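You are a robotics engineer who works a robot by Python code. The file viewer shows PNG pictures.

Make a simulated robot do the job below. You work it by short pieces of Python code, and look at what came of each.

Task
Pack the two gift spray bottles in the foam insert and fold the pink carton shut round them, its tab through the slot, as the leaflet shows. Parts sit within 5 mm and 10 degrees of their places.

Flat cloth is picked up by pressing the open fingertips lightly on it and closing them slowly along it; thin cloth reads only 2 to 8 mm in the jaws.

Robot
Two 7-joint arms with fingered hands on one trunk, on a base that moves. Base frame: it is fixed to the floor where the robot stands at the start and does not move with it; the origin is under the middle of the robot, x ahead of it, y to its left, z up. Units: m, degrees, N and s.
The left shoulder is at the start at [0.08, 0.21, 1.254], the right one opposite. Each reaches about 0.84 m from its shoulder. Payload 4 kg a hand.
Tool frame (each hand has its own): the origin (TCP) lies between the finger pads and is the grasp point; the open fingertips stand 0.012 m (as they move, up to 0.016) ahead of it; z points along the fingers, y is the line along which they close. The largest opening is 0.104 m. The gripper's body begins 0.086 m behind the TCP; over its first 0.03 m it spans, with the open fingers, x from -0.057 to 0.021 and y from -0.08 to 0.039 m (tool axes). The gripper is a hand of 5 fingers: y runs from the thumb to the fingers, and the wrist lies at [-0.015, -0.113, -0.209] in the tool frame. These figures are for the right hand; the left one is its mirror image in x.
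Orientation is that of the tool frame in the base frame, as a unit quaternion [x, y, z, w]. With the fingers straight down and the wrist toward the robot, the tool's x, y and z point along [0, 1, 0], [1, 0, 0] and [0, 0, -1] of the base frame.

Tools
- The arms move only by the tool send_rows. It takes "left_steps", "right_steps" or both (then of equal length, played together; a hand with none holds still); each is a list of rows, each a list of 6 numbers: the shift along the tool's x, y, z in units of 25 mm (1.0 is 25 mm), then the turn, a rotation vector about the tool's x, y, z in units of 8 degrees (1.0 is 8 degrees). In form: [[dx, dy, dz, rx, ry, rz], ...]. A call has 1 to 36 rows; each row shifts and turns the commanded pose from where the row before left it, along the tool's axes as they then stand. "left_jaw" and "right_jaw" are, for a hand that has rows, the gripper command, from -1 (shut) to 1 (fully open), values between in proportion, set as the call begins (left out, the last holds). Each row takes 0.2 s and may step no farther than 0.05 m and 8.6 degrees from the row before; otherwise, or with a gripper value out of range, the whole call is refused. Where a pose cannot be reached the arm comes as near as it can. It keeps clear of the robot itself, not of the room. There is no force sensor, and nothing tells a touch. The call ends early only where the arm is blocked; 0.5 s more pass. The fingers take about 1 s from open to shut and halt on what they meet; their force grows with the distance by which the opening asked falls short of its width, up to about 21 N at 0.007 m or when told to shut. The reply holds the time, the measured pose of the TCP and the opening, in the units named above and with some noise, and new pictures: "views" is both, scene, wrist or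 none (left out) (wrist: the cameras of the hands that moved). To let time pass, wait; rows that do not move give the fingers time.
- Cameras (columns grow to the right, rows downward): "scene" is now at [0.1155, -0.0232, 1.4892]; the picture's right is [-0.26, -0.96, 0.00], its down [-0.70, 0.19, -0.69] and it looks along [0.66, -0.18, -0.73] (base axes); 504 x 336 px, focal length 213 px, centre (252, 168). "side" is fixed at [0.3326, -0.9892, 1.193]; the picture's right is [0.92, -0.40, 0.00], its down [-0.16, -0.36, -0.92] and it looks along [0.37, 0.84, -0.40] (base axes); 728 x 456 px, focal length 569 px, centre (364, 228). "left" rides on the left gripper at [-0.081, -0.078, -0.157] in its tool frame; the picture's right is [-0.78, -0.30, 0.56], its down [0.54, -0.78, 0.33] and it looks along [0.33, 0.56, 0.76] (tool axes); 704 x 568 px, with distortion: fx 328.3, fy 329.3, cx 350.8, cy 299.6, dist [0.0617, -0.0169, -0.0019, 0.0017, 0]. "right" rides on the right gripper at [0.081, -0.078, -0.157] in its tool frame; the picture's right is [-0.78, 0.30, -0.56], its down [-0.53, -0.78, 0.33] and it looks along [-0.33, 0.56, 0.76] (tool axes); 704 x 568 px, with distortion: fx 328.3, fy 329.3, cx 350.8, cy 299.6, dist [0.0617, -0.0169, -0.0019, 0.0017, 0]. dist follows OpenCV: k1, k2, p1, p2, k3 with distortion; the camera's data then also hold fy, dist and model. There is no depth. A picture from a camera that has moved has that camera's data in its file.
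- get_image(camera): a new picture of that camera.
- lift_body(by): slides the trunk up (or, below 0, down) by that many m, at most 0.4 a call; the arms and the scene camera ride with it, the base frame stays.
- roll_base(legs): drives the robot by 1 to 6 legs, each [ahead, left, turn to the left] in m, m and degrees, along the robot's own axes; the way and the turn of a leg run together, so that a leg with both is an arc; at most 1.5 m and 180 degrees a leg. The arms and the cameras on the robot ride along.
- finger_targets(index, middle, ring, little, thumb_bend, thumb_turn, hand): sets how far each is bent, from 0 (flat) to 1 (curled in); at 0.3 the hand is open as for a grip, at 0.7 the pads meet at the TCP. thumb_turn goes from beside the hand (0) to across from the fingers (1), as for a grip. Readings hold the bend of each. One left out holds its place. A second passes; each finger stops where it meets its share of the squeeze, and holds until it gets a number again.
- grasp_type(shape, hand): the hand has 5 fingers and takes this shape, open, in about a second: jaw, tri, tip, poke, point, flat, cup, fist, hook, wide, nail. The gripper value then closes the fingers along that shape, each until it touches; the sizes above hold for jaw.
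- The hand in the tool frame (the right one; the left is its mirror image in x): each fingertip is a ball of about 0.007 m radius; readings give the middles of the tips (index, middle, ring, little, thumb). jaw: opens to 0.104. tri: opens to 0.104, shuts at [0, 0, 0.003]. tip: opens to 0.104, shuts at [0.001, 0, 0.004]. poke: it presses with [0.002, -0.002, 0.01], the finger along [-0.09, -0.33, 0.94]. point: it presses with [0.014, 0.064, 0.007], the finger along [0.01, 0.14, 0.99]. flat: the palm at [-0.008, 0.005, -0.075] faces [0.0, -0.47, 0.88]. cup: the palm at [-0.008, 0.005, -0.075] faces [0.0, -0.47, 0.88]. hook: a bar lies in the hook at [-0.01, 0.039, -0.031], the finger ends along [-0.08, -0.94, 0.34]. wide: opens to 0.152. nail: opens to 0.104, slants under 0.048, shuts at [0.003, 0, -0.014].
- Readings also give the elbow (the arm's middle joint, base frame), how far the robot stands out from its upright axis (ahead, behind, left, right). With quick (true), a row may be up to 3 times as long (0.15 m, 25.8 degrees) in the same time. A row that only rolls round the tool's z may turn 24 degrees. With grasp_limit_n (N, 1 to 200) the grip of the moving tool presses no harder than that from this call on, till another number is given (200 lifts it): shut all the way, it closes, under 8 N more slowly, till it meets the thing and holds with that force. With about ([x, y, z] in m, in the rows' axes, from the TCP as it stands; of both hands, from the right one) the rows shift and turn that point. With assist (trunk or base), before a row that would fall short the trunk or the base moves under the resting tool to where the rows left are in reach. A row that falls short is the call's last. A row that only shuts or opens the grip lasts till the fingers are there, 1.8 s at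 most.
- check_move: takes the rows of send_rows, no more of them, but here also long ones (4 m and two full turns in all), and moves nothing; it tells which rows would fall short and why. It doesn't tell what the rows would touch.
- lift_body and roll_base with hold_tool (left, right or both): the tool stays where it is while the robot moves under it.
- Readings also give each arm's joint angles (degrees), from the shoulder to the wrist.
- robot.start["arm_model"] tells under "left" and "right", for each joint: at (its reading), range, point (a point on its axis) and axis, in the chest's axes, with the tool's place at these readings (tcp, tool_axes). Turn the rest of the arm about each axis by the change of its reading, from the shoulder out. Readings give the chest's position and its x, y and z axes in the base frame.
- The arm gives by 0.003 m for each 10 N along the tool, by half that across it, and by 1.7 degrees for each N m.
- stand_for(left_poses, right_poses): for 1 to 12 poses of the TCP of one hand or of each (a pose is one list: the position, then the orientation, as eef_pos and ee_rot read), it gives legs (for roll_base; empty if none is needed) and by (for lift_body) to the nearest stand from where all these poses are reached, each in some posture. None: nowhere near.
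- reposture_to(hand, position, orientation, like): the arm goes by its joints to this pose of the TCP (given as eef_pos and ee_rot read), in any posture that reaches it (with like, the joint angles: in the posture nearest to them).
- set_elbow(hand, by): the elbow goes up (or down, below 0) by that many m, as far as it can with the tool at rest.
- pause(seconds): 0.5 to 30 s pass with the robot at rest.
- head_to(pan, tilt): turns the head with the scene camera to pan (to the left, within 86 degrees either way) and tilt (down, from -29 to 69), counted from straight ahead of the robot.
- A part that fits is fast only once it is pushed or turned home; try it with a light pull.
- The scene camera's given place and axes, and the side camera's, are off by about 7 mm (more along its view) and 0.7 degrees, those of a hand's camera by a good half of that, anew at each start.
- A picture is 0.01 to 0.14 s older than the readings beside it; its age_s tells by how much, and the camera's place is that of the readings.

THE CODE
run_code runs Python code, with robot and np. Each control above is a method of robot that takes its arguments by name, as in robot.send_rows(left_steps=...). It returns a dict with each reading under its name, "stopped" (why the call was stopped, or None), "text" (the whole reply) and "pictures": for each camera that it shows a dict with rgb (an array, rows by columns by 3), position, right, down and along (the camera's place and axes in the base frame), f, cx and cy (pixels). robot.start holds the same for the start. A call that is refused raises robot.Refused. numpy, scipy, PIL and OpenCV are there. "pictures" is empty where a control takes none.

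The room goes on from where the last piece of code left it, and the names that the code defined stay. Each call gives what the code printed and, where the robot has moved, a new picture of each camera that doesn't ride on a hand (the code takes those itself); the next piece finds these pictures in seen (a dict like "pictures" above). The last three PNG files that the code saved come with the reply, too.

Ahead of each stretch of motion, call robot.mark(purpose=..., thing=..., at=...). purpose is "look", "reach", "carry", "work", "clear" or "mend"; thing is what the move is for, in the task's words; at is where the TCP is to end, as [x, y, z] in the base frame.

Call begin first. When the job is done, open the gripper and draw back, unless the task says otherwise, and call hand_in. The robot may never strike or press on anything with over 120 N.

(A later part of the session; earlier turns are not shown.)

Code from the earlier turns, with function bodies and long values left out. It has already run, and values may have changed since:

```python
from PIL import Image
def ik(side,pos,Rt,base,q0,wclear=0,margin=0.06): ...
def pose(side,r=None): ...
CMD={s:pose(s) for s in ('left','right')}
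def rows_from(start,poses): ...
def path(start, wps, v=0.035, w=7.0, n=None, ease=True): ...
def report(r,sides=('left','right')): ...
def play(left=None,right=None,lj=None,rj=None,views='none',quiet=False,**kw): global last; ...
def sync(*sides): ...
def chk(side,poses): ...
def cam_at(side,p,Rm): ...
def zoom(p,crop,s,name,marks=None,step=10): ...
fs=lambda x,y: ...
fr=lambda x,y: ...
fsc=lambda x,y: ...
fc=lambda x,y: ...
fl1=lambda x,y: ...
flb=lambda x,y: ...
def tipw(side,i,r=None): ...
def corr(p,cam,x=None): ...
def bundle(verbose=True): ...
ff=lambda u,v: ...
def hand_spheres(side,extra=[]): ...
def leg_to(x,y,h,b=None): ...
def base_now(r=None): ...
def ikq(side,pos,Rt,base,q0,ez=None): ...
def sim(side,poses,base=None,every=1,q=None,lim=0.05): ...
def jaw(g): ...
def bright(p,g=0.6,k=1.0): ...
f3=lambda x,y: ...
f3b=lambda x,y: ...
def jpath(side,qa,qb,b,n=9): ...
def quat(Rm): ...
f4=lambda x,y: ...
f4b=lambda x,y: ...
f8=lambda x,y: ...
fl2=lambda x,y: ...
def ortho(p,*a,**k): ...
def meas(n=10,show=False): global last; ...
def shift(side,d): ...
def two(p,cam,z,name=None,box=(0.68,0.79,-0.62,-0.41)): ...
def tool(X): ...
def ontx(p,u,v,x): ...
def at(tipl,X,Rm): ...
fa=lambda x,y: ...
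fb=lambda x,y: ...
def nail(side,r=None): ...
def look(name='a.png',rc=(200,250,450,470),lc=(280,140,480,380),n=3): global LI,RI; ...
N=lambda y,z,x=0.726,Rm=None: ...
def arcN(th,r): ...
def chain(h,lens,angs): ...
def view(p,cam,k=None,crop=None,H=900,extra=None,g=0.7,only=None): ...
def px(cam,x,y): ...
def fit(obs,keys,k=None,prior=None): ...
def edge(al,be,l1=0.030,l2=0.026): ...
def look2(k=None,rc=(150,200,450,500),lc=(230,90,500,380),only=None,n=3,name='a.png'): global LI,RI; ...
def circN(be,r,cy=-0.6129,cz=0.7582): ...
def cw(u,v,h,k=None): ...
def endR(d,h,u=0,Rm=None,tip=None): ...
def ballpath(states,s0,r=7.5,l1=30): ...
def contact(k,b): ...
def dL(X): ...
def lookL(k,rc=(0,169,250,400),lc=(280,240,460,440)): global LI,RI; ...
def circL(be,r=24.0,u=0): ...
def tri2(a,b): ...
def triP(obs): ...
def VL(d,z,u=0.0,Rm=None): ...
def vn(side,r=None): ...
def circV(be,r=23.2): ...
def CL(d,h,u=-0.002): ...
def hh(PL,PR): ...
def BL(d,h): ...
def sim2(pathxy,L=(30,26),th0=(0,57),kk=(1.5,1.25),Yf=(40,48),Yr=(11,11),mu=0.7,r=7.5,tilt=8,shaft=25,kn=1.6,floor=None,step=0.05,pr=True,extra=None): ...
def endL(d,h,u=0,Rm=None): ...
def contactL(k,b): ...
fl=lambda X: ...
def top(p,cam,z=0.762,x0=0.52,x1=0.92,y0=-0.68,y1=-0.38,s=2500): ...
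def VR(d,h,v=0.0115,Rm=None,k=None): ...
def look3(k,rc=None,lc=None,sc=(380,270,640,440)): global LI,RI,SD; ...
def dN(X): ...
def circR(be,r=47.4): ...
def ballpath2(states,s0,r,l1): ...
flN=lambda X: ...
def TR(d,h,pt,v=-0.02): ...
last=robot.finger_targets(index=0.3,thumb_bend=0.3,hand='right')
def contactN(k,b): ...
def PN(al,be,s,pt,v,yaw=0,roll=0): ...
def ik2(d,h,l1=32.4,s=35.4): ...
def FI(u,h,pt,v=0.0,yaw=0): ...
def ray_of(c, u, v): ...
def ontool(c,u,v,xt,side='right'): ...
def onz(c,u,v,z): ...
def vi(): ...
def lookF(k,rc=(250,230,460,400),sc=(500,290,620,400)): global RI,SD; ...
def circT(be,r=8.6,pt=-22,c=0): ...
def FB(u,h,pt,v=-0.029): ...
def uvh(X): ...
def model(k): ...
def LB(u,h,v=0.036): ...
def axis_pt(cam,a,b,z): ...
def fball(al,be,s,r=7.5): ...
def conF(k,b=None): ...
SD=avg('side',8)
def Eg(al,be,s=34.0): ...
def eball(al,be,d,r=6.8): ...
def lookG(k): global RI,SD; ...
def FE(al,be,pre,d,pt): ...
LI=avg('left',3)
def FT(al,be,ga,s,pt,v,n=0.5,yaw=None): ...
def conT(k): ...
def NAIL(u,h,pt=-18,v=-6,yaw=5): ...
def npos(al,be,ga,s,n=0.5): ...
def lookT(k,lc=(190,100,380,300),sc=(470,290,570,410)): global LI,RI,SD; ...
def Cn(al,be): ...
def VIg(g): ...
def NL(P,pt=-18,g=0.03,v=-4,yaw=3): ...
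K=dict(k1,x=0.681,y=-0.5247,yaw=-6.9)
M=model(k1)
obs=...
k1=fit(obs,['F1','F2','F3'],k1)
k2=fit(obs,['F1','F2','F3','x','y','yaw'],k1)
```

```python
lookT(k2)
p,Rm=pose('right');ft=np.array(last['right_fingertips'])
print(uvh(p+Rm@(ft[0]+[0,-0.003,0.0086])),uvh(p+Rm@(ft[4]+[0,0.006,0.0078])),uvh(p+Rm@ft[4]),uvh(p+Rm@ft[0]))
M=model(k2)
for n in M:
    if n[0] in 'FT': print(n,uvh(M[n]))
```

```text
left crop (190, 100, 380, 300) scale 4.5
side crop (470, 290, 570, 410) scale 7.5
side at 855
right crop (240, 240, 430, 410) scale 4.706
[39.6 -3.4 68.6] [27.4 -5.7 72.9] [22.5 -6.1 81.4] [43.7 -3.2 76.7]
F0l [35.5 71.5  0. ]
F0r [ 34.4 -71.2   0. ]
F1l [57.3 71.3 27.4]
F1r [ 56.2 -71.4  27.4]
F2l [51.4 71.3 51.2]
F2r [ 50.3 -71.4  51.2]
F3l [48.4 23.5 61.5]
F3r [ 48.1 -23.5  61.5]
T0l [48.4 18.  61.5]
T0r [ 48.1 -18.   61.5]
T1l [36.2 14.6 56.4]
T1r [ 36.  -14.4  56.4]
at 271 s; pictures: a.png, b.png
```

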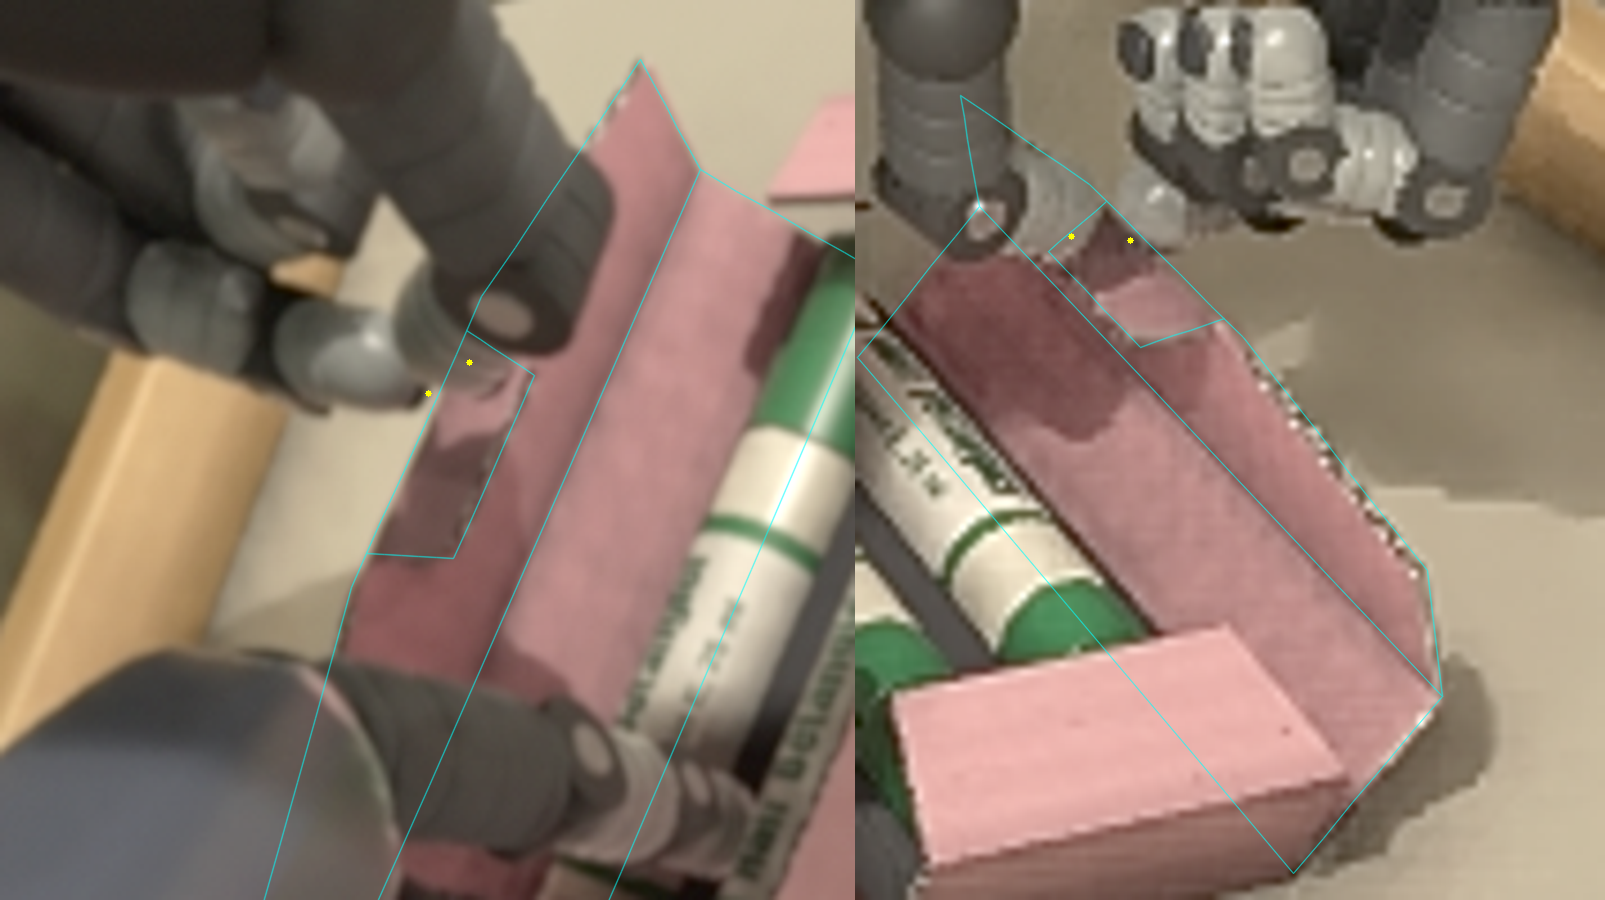

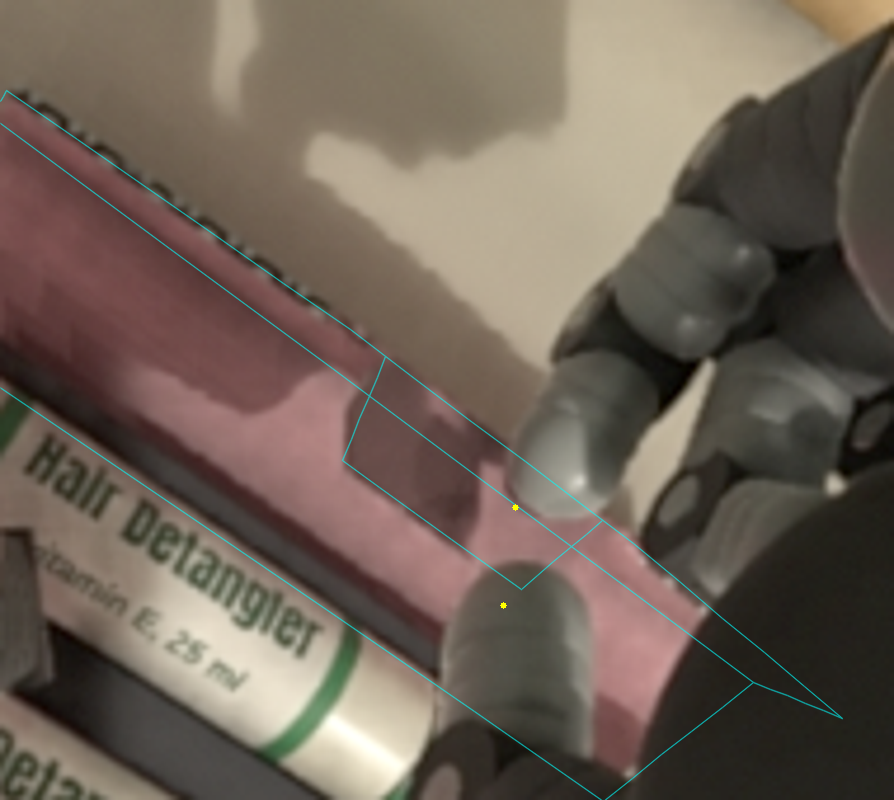

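```python
K.update(k2)
M=model(K)
for n in M:
    if n[0] in 'RLNS': print(n,uvh(M[n]),end=' ')
print()
AB=[(48,66),(44,83),(39,100),(35,115),(32,129)]
off=np.array([-5.5,-1.2])
w0=NL((42.5,67),-18,0.03,-3,3)
w1=NL(Cn(K['F1'],K['F2'])+off,-18,0.03,-3,3)
wp=[NL(Cn(a,b)+off,-18,0.03,-3,3) for a,b in AB]
for (a,b),w in zip(AB,wp): print(a,b,Cn(a,b).round(1),npos(a,b,99,13.2).round(1),w[0].round(4),hh(CMD['left'],w)[0])
print(hh(CMD['left'],w0)[0],hh(CMD['left'],w1)[0])
sim('right',[w0,w1]+wp,None,2)
```

```text
R0n [-33.5 -71.4   0. ] R0f [ 33.5 -71.3   0. ] R1n [-33.5 -82.2  28. ] R1f [ 33.5 -82.2  28. ] R2n [-27.5 -57.3  35.4] R2f [ 27.5 -57.3  35.4] L0n [-33.5  71.3   0. ] L0f [33.5 71.3  0. ] L1n [-33.5  78.9  29. ] L1f [33.5 78.9 29. ] L2n [-27.5  54.8  38.7] L2f [27.5 54.8 38.7] N0l [-35.3  71.3   0. ] N0r [-35.3 -71.4   0. ] N1l [-64.6  71.4  13.8] N1r [-64.6 -71.4  13.8] N2l [-45.8  71.4  53.6] N2r [-45.8 -71.3  53.6] N3l [-42.8  64.4  59.9] N3r [-42.8 -64.4  59.9] Sal [-50.5  19.   43.6] Sar [-50.5 -19.   43.6] Sbl [-48.9  19.   46.9] Sbr [-48.9 -19.   46.9] 
48 66 [44.4 58.2] [33.1 51.4] [ 0.6962 -0.535   0.8193] 0.0306
44 83 [39.3 52.4] [29.8 43.3] [ 0.6911 -0.5343  0.8136] 0.0251
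39 100 [35.9 45.1] [28.5 34.2] [ 0.6878 -0.5339  0.8062] 0.02
35 115 [33.5 37.7] [28.3 25.5] [ 0.6853 -0.5336  0.7988] 0.0157
32 129 [31.7 30. ] [28.9 17.1] [ 0.6836 -0.5334  0.7911] 0.0122
0.0381 0.0345
0 [ 0.6997 -0.5355  0.8293] [ 40.  31. -55.  91.  20. -90.  18.] elb [ 0.4  -0.66  0.95] 0.0 0.0 {}
2 [ 0.6962 -0.535   0.8193] [ 40.  29. -55.  91.  19. -89.  17.] elb [ 0.39 -0.66  0.95] 0.0 0.0 {}
4 [ 0.6878 -0.5339  0.8062] [ 42.  26. -57.  91.  17. -87.  16.] elb [ 0.38 -0.65  0.94] 0.0 0.0 {'table': 0.048}
6 [ 0.6836 -0.5334  0.7911] [ 43.  24. -58.  90.  16. -85.  15.] elb [ 0.37 -0.65  0.94] 0.0 0.0 {'table': 0.033}
at 271 s; pictures: none, as the robot has not moved
```

```python
robot.mark(purpose='work',thing='far lid of the pink carton',at=[float(x) for x in wp[-1][0]])
ps=path(CMD['right'],[w0],v=0.006,w=4,n=3)+path(w0,[w1]+wp[:3],v=0.004)
play(right=ps,rj=jaw(0.03))
k=dict(K);k.update(F1=39,F2=100)
lookT(k,lc=(190,100,400,330),sc=(470,290,570,420))
```

```text
t 273.9 stopped None
right [ 0.6862 -0.5346  0.8077] err [-1.6 -0.7  1.5] [ 0.  -0.4  0.2] gap 0.0292 q [41.2, 24.3, -54.0, 92.4, 15.2, -87.5, 14.4]
left crop (190, 100, 400, 330) scale 3.913
side crop (470, 290, 570, 420) scale 6.923
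side at 821
right crop (240, 240, 430, 410) scale 4.706
at 274 s; pictures: scene, side, a.png, b.png
```

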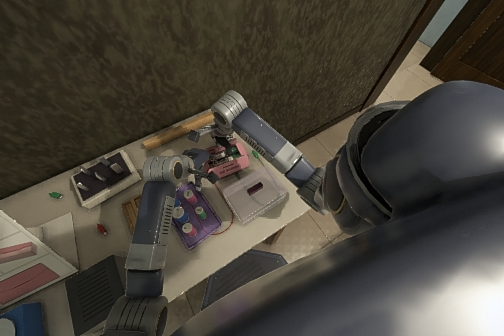

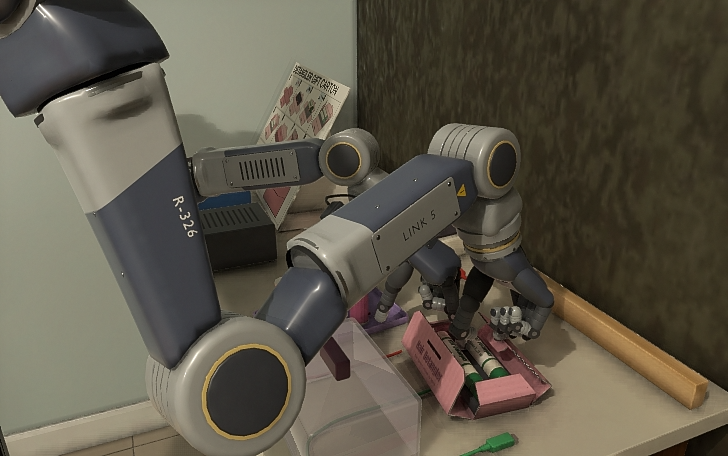

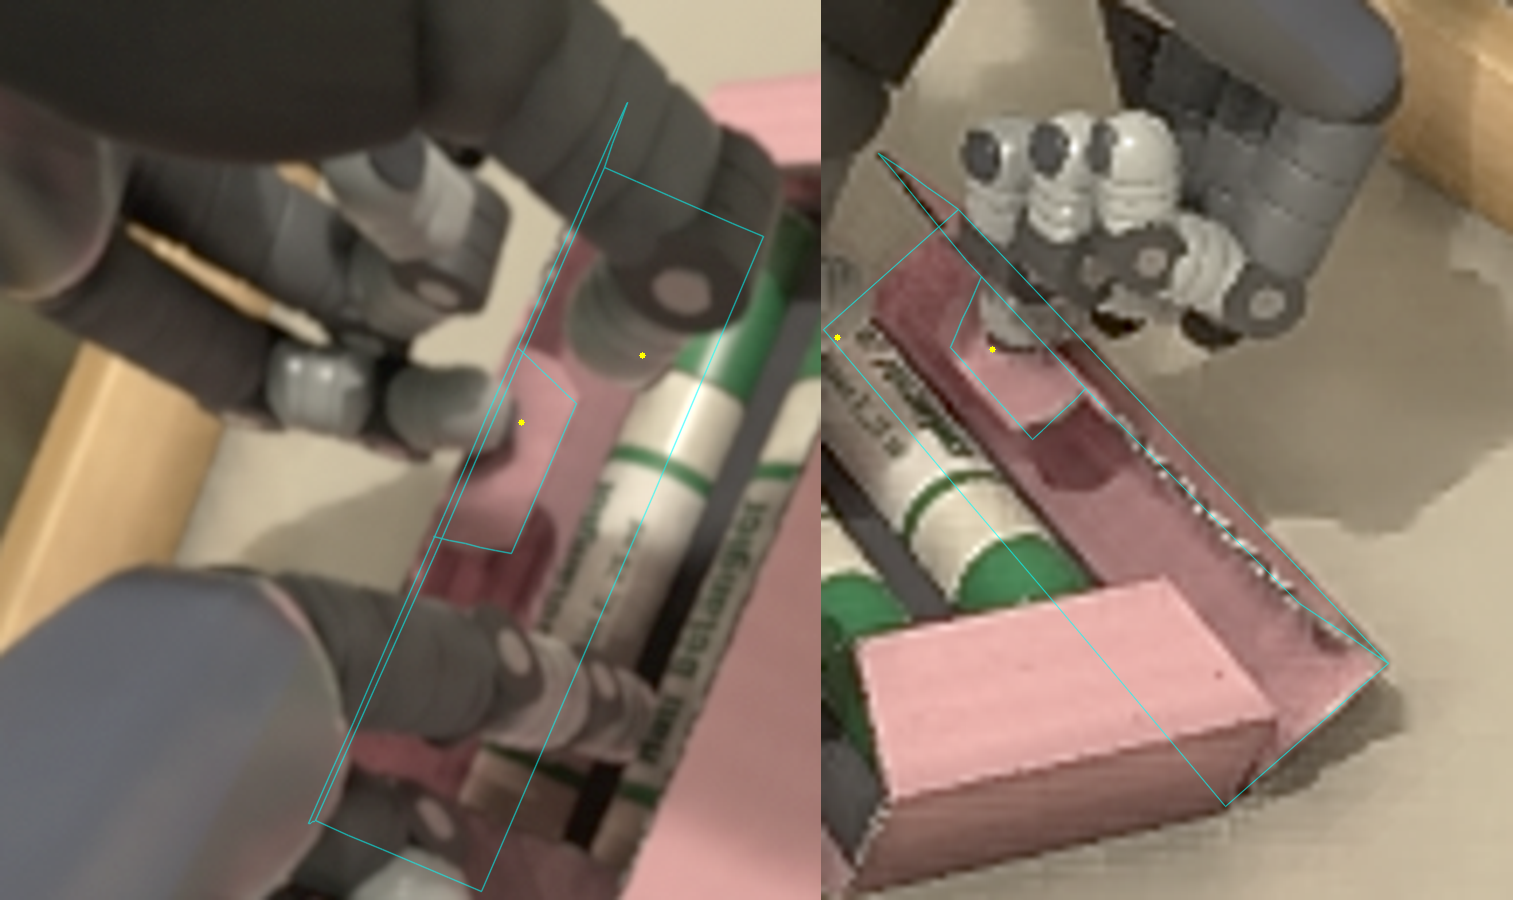

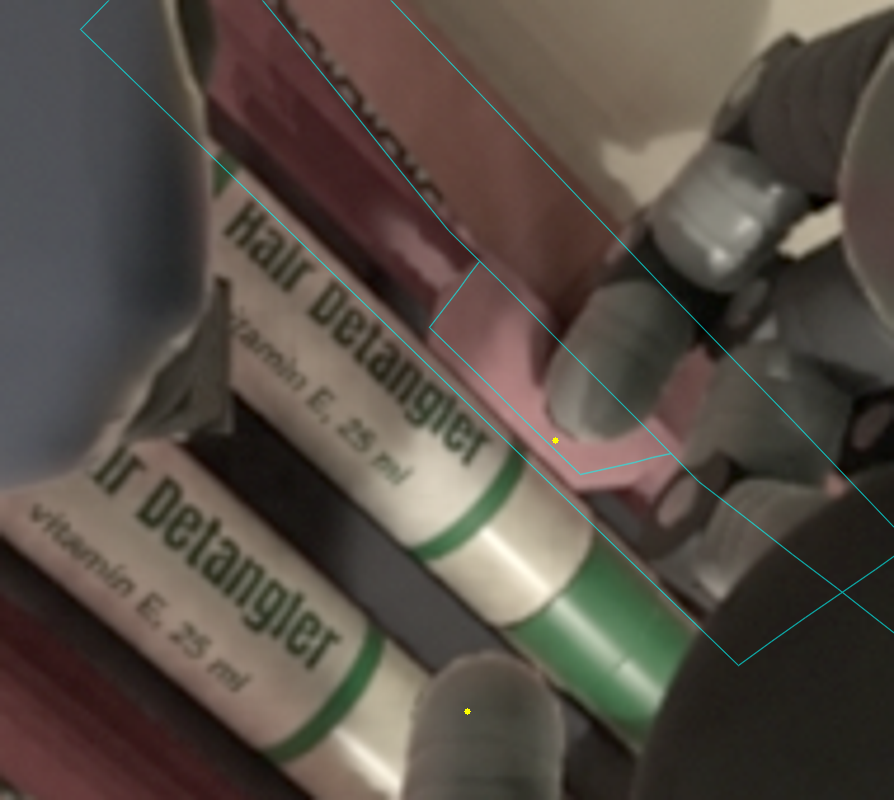

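```python
wE=NL(Cn(31,131)+off+[0.5,-0.5],-18,0.03,-3,3)
ps=path(CMD['right'],[wp[3],wE],v=0.004)
play(right=ps+[ps[-1]]*3)
k=dict(K);k.update(F1=31,F2=130)
lookT(k,lc=(190,100,400,330),sc=(470,290,570,420))
```

```text
t 275.8 stopped None
right [ 0.6861 -0.5341  0.7927] err [ 1.9 -0.6  3.2] [ 0.  -0.8  0.1] gap 0.0309 q [41.9, 22.4, -54.4, 91.2, 13.7, -84.7, 13.6]
left crop (190, 100, 400, 330) scale 3.913
side crop (470, 290, 570, 420) scale 6.923
side at 821
right crop (240, 240, 430, 410) scale 4.706
at 276 s; pictures: scene, side, a.png, b.png
```

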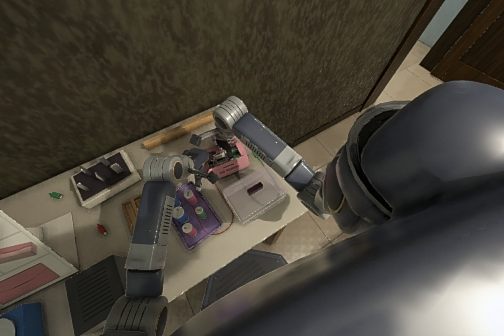

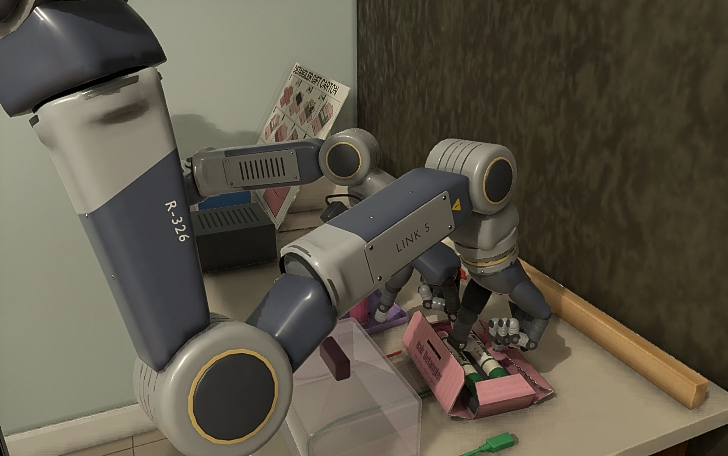

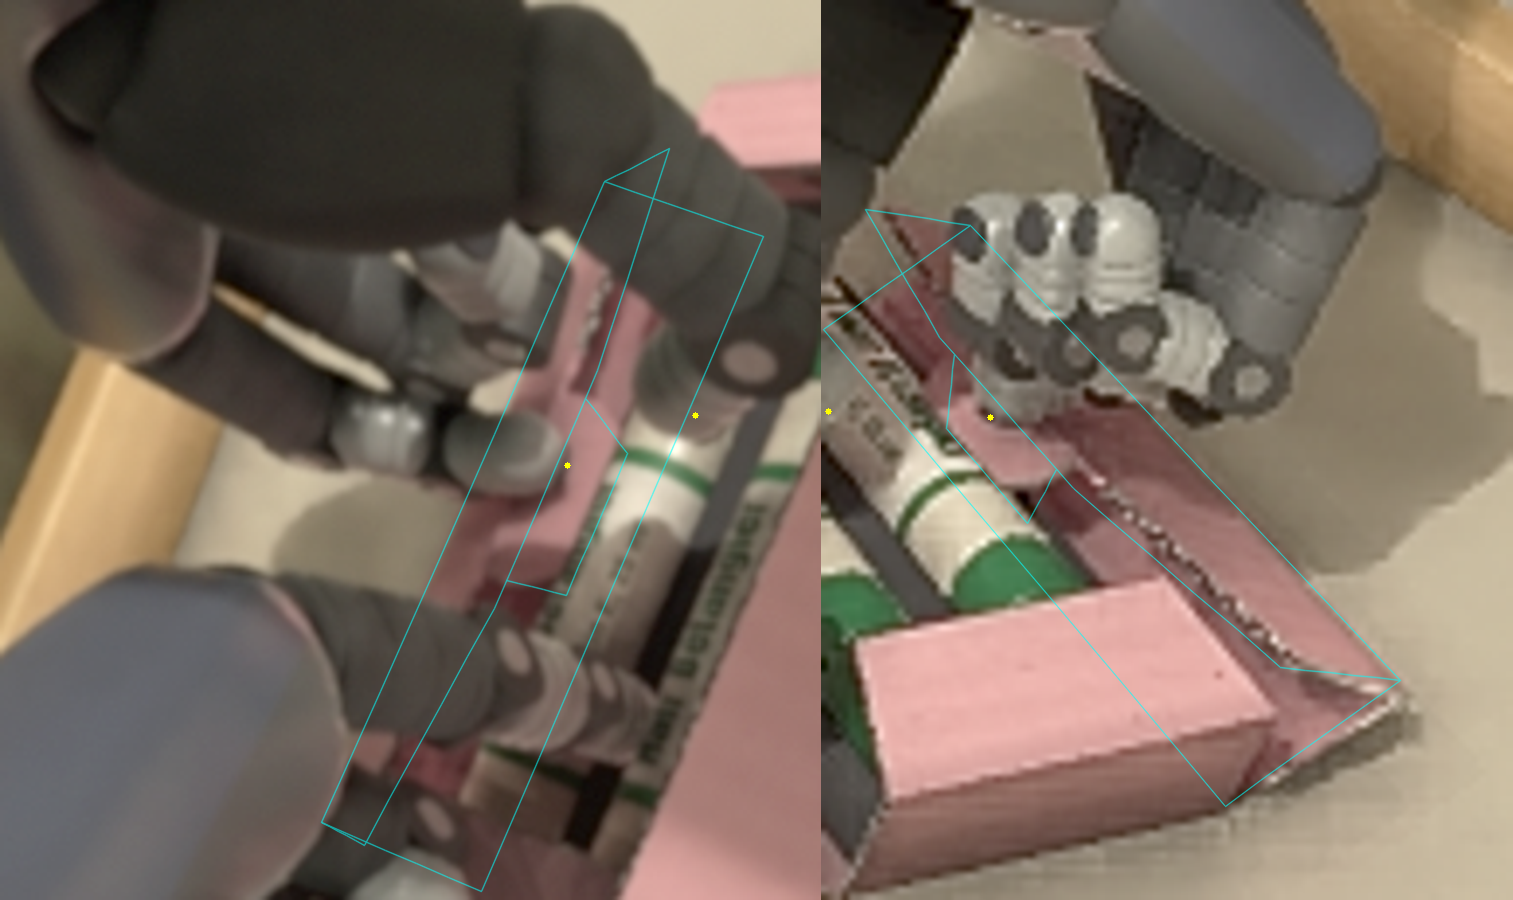

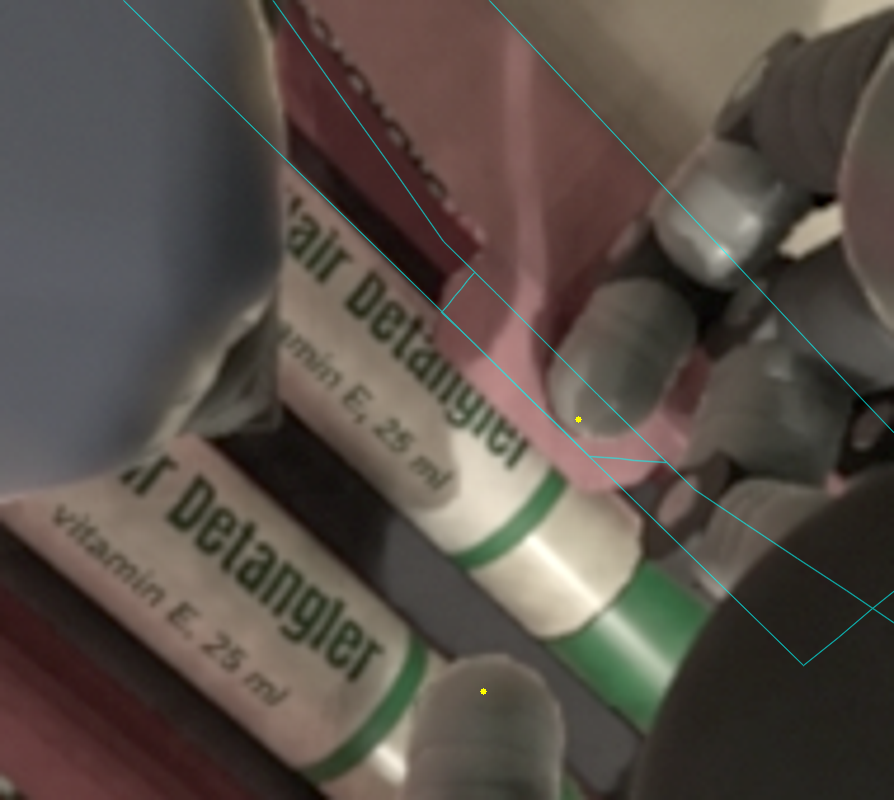

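```python
obs=[('F1r',px('side',1408-821,698)),('F2r',px('side',1297-821,662)),('T0r',px('side',1070-821,460)),('T1r',px('side',1026-821,486)),('T1l',px('left',572,566)),('T0l',px('left',497,543)),('T1l',px('right',440,322)),('T0l',px('right',485,256)),('T1r',px('right',582,490))]
k3=fit(obs,['F1','F2','F3'],k)
M=model(k3)
for n in M:
    if n[0] in 'FT': print(n,uvh(M[n]))
print(vi(),last['right_fingertips'])
a=view(SD,'side',k3,(475,330,545,390),H=900,only='FT');b=view(LI,'left',k3,(290,180,380,270),H=900,only='FT')
Image.fromarray(np.hstack([a,b])).save('a.png')
```

```text
{'F1': 28.8475, 'F2': 125.2455, 'F3': 72.1663} res px [-0.8 -1.9 -0.8 -0.8 -0.  -1.  -2.8  1.7 -2.2  4.7 -2.4  7.1 -0.2  2.7  2.1 -0.   2.2 -1.3]
F0l [35.3 71.3  0. ]
F0r [ 35.3 -71.3   0. ]
F1l [66.  71.3 16.9]
F1r [ 66.  -71.3  16.9]
F2l [43.9 71.4 27.6]
F2r [ 43.9 -71.3  27.6]
F3l [34.3 23.5 32.3]
F3r [ 34.3 -23.5  32.3]
T0l [34.3 18.  32.3]
T0r [ 34.3 -18.   32.3]
T1l [25.2 14.5 22.7]
T1r [ 25.2 -14.5  22.7]
[26.9 -3.9 31.7] [[0.0014, 0.0231, -0.0144], [-0.0078, -0.0036, -0.0473], [-0.0255, -0.0066, -0.0556], [-0.0361, -0.0079, -0.0613], [0.0022, -0.023, -0.0147]]
side crop (475, 330, 545, 390) scale 15.0
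left crop (290, 180, 380, 270) scale 10.0
at 276 s; pictures: a.png
```

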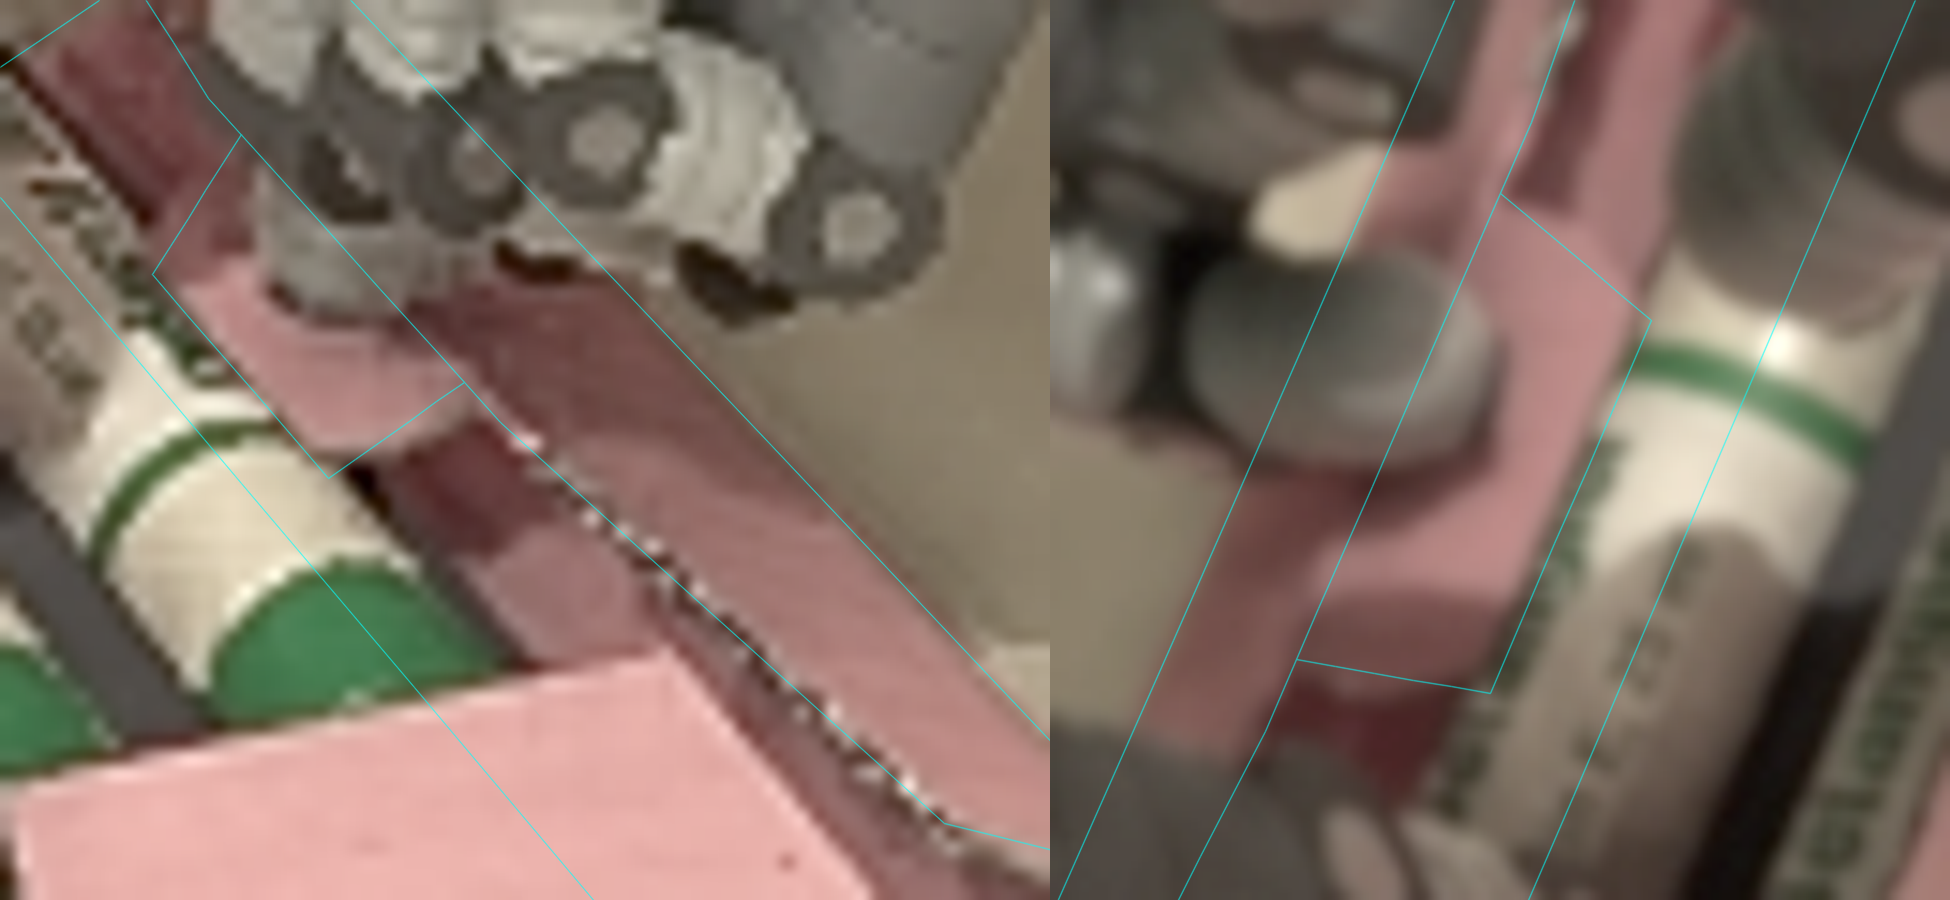

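```python
def rot2(v,a): a=np.radians(a);return np.array([[np.cos(a),-np.sin(a)],[np.sin(a),np.cos(a)]])@v
for pt,yw in [(-18,3),(-12,3),(-8,3),(-8,8),(-8,12),(0,12)]:
    w=NL(Cn(26,134)+[-1.5,-3.7]+rot2(off,pt+18),pt,0.03,-3,yw);print(pt,yw,hh(CMD['left'],w))
print(robot.start['arm_model']['right'])
```

```text
-18 3 (np.float64(0.0105), array([ 0.015, -0.071, -0.153]), np.float64(0.043), array([ 0.081, -0.078, -0.157]), np.float64(0.025))
-12 3 (np.float64(0.0063), array([ 0.015, -0.071, -0.153]), np.float64(0.043), array([ 0.081, -0.078, -0.157]), np.float64(0.025))
-8 3 (np.float64(0.0059), array([ 0.015, -0.071, -0.153]), np.float64(0.043), array([ 0.081, -0.078, -0.157]), np.float64(0.025))
-8 8 (np.float64(0.0137), array([ 0.015, -0.071, -0.153]), np.float64(0.043), array([ 0.081, -0.078, -0.157]), np.float64(0.025))
-8 12 (np.float64(0.0154), array([-0.081, -0.078, -0.157]), np.float64(0.025), array([ 0.081, -0.078, -0.157]), np.float64(0.025))
0 12 (np.float64(0.0001), array([-0.081, -0.078, -0.157]), np.float64(0.025), array([ 0.081, -0.078, -0.157]), np.float64(0.025))
{'at': [11.44, 8.88, 13.62, 141.47, 14.31, -115.24, -15.25], 'range': [[-107.0, 107.0], [-66.0, 124.0], [-147.0, 147.0], [2.0, 147.0], [-164.0, 164.0], [-115.0, 115.0], [-172.0, 172.0]], 'point': [[0.0774, -0.2095, 0.0703], [0.0776, -0.2095, 0.0003], [0.0914, -0.2123, -0.0886], [0.1057, -0.2104, -0.299], [0.1317, -0.2262, -0.2058], [0.2209, -0.2748, -0.0289], [0.2632, -0.2749, -0.0847]], 'axis': [[0.0019, -0.0004, -1.0], [-0.1983, -0.9801, 0.0], [0.1532, -0.031, -0.9877], [-0.4207, -0.9064, -0.0368], [0.4371, -0.2381, 0.8673], [-0.2112, -0.9645, -0.1583], [0.6043, -0.0016, -0.7967]], 'slides': [False, False, False, False, False, False, False], 'tcp': [0.3351, -0.2602, -0.2378], 'tool_axes': [[0.0018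, 1.0, -0.0006], [1.0, -0.0018, 0.0032], [0.0032, -0.0007, -1.0]]}
at 276 s; pictures: none, as the robot has not moved
```

```python
w=NL(Cn(26,134)+[-1.5,-3.7]+rot2(off,8),-10,0.03,-3,6);print(hh(CMD['left'],w)[0])
ps=path(CMD['right'],[w],n=4)
play(right=ps+[ps[-1]]*4)
k=dict(K);k.update(F1=26,F2=133,F3=74)
lookT(k,lc=(240,150,400,310),sc=(475,320,570,410))
```

```text
0.0098
t 277.7 stopped None
right [ 0.6847 -0.5354  0.7855] err [ 0.2 -0.9  4.3] [ 0.1 -0.8 -0.2] gap 0.0291 q [49.0, 13.2, -55.8, 95.7, 8.8, -75.2, 5.1]
left crop (240, 150, 400, 310) scale 5.625
side crop (475, 320, 570, 410) scale 10.0
side at 900
right crop (240, 240, 430, 410) scale 4.706
at 278 s; pictures: scene, side, a.png, b.png
```

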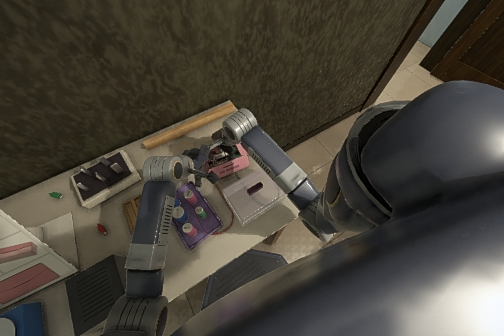

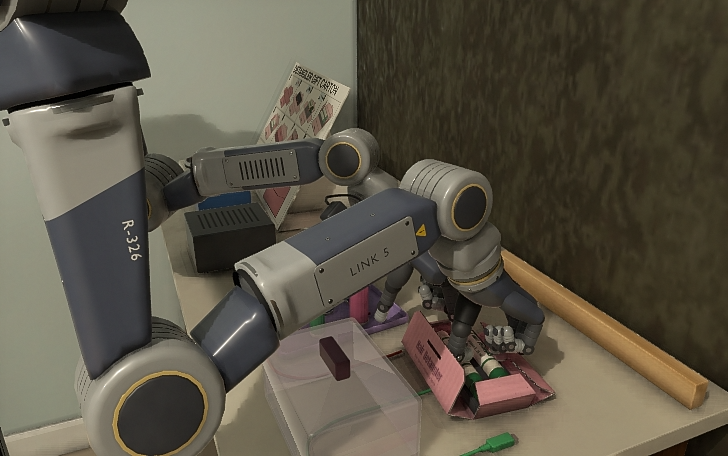

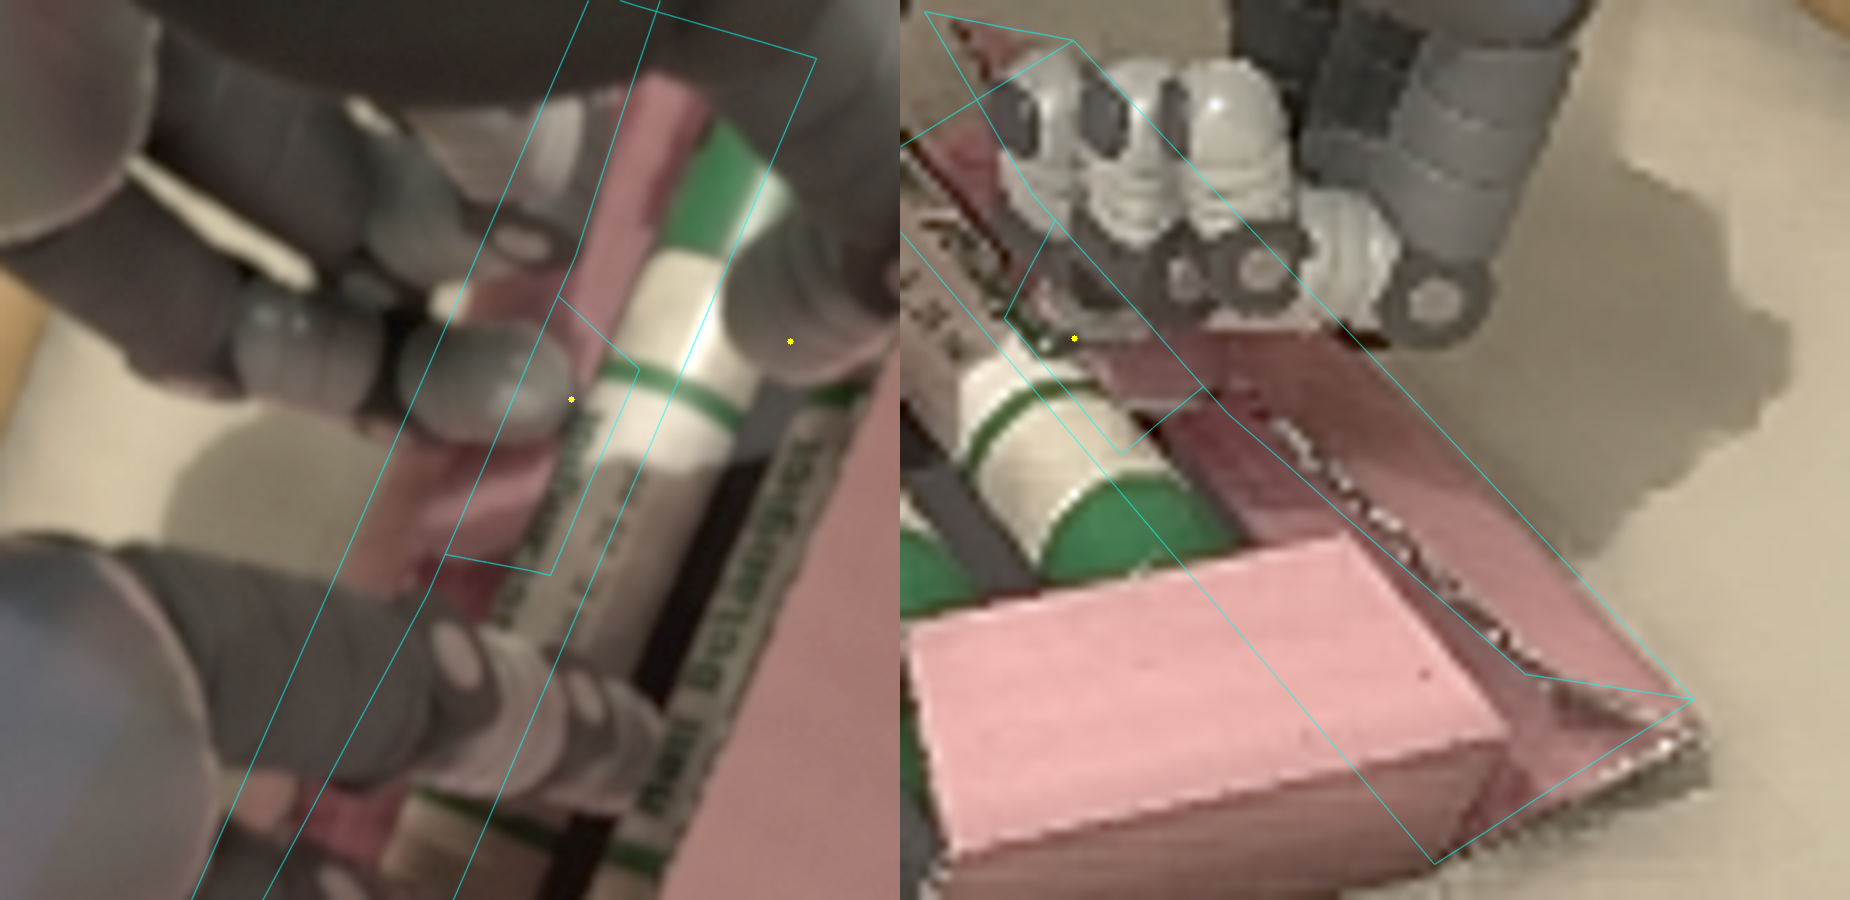

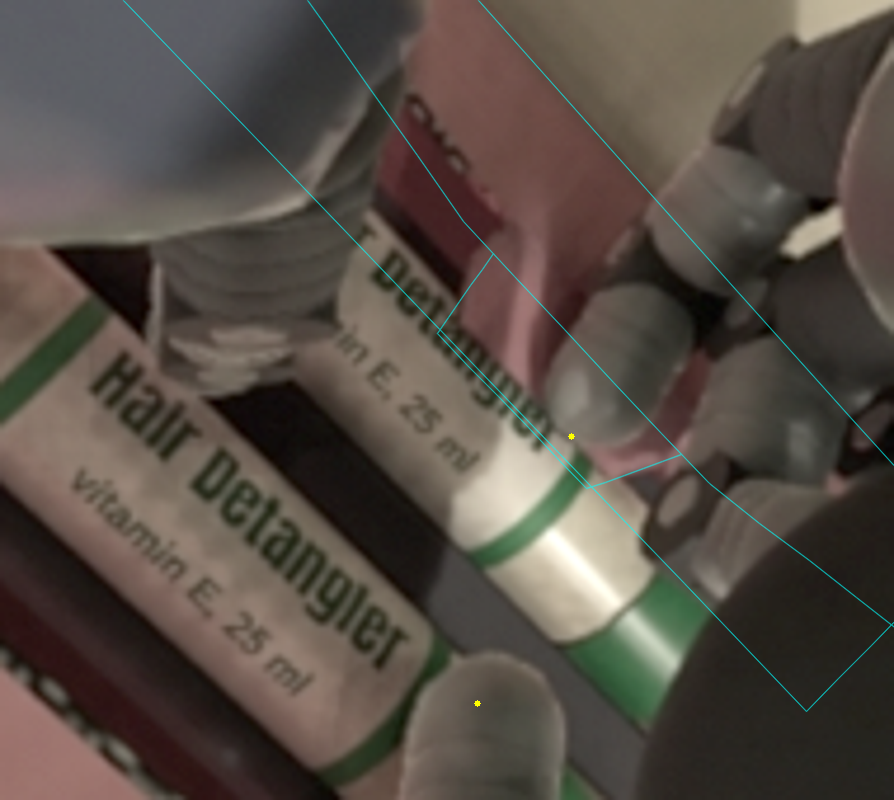

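```python
obs=[('F1r',px('side',1703-900,722)),('F2r',px('side',1560-900,690)),('T0r',px('side',1235-900,388)),('T1r',px('side',1128-900,405)),('T1l',px('left',515,545)),('T0l',px('left',420,520)),('T1l',px('right',465,318)),('T0l',px('right',503,232))]
k3=fit(obs,['F1','F2','F3'],k)
M=model(k3)
for n in M:
    if n[0] in 'FT': print(n,uvh(M[n]))
print(vi(),last['right_fingertips'])
bt=[cw(u*1e-3+9.5e-3*np.cos(a),v*1e-3,15.9e-3+9.5e-3*np.sin(a)) for u in (15,) for v in (-20,) for a in np.radians(np.arange(-20,200,20))]
a=view(SD,'side',k3,(475,330,545,390),H=900,only='FT',extra=np.array(bt));b=view(LI,'left',k3,(290,180,380,270),H=900,only='FT',extra=np.array(bt))
Image.fromarray(np.hstack([a,b])).save('a.png')
```

```text
{'F1': 17.3827, 'F2': 132.3209, 'F3': 42.122} res px [ 0.1  0.8 -0.7 -1.3  0.1 -1.1 -0.6 -0.6 -0.1  0.5 -0.   4.9 -0.3  1.3  2.4 -0.6]
F0l [35.3 71.3  0. ]
F0r [ 35.3 -71.3   0. ]
F1l [68.7 71.3 10.5]
F1r [ 68.7 -71.4  10.5]
F2l [47.5 71.4 22.8]
F2r [ 47.5 -71.3  22.8]
F3l [38.3 23.5 28.2]
F3r [ 38.3 -23.5  28.2]
T0l [38.3 18.  28.2]
T0r [ 38.3 -18.   28.2]
T1l [25.4 14.5 25.5]
T1r [ 25.4 -14.5  25.5]
[24.3 -4.7 27.7] [[0.0014, 0.022, -0.0145], [-0.0078, -0.0036, -0.0473], [-0.0255, -0.0066, -0.0556], [-0.0361, -0.0079, -0.0613], [0.0022, -0.023, -0.0147]]
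side crop (475, 330, 545, 390) scale 15.0
left crop (290, 180, 380, 270) scale 10.0
at 278 s; pictures: a.png
```

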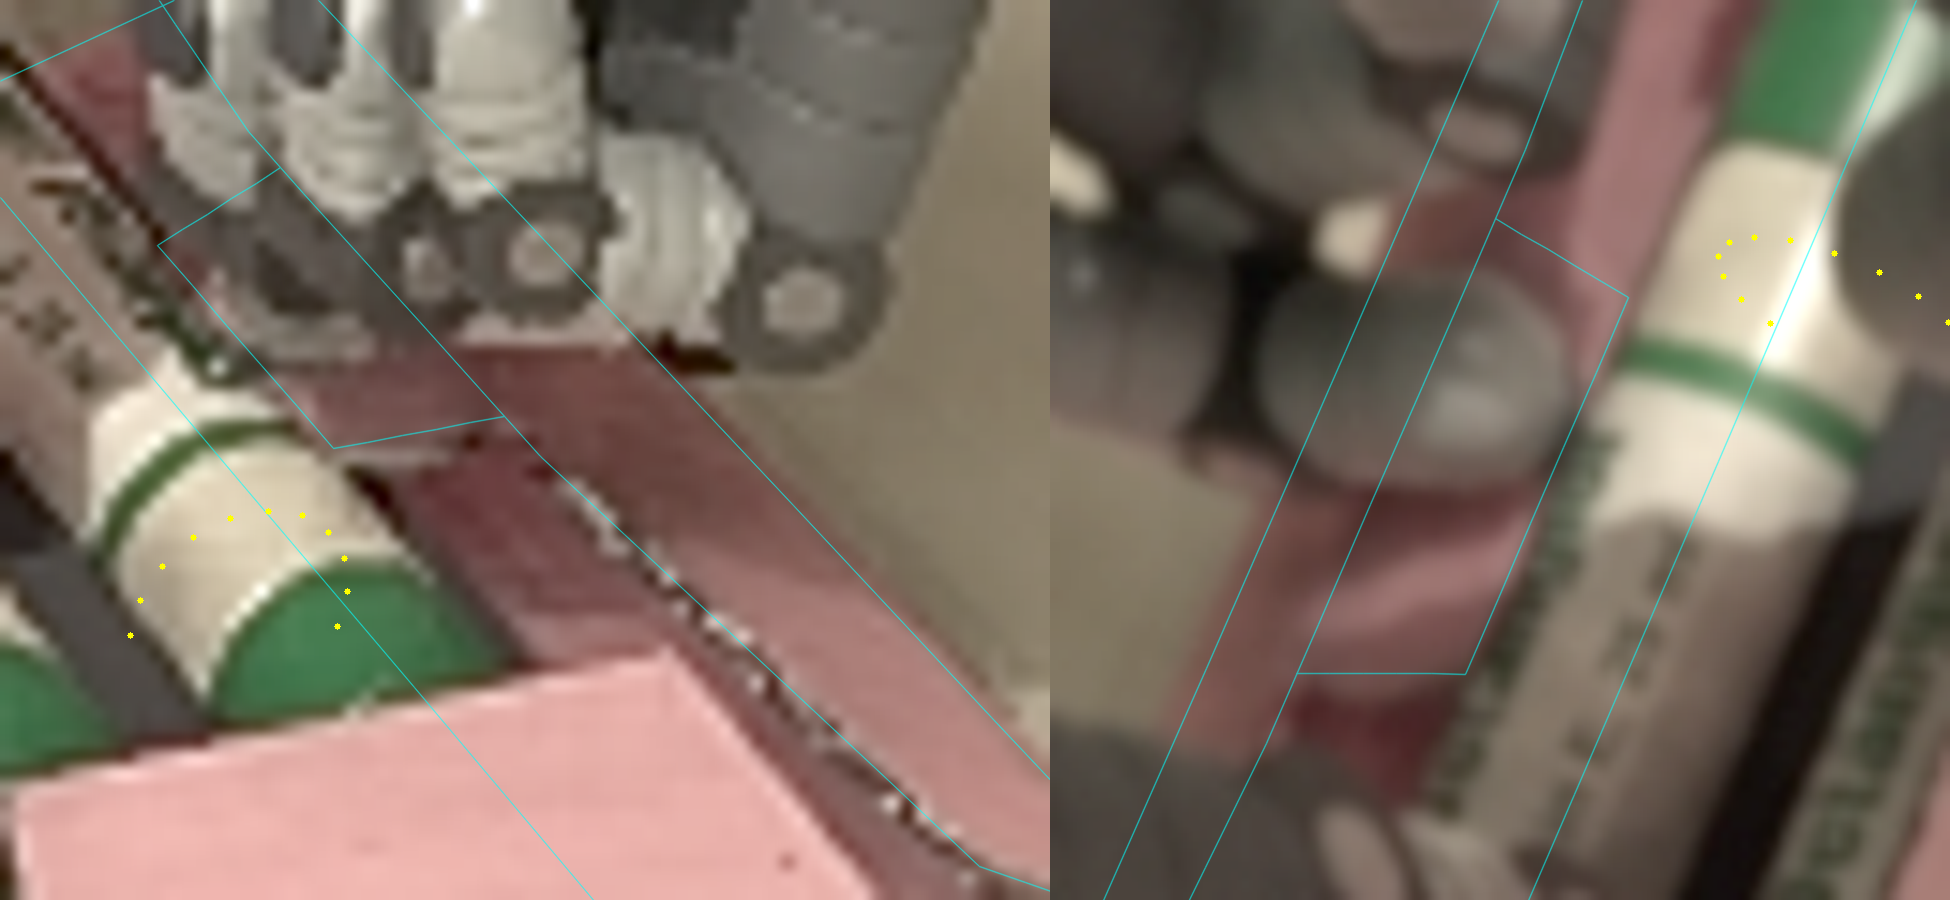

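```python
wa=NL((31,42),-12,0.03,-3,5);wb=NL((45,69),-15,0.03,-3,3)
robot.mark(purpose='mend',thing='tab of the pink carton',at=[float(x) for x in wb[0]])
ps=path(CMD['right'],[wa,wb],v=0.012)
print(min(hh(CMD['left'],q)[0] for q in ps))
play(right=ps)
last=robot.grasp_type(shape='tip',hand='right');print(last['right_fingertips'],last['right_finger_gap'])
k=dict(K);k.update(F1=29,F2=90,F3=55)
lookT(k,lc=(190,100,400,330),sc=(470,290,580,420))
```

```text
0.0105
t 279.3 stopped None
right [ 0.7026 -0.5358  0.8309] err [ 0.4 -0.   0.7] [ 0.1 -0.2 -0.1] gap 0.0305 q [39.6, 26.6, -51.8, 93.9, 15.9, -88.1, 15.1]
[[0.0004, 0.0553, 0.0028], [-0.0078, -0.0036, -0.0473], [-0.0255, -0.0066, -0.0556], [-0.0361, -0.0079, -0.0613], [0.0019, -0.0581, 0.0019]] 0.0966
left crop (190, 100, 400, 330) scale 3.913
side crop (470, 290, 580, 420) scale 6.923
side at 821
right crop (240, 240, 430, 410) scale 4.706
at 282 s; pictures: scene, side, a.png, b.png
```

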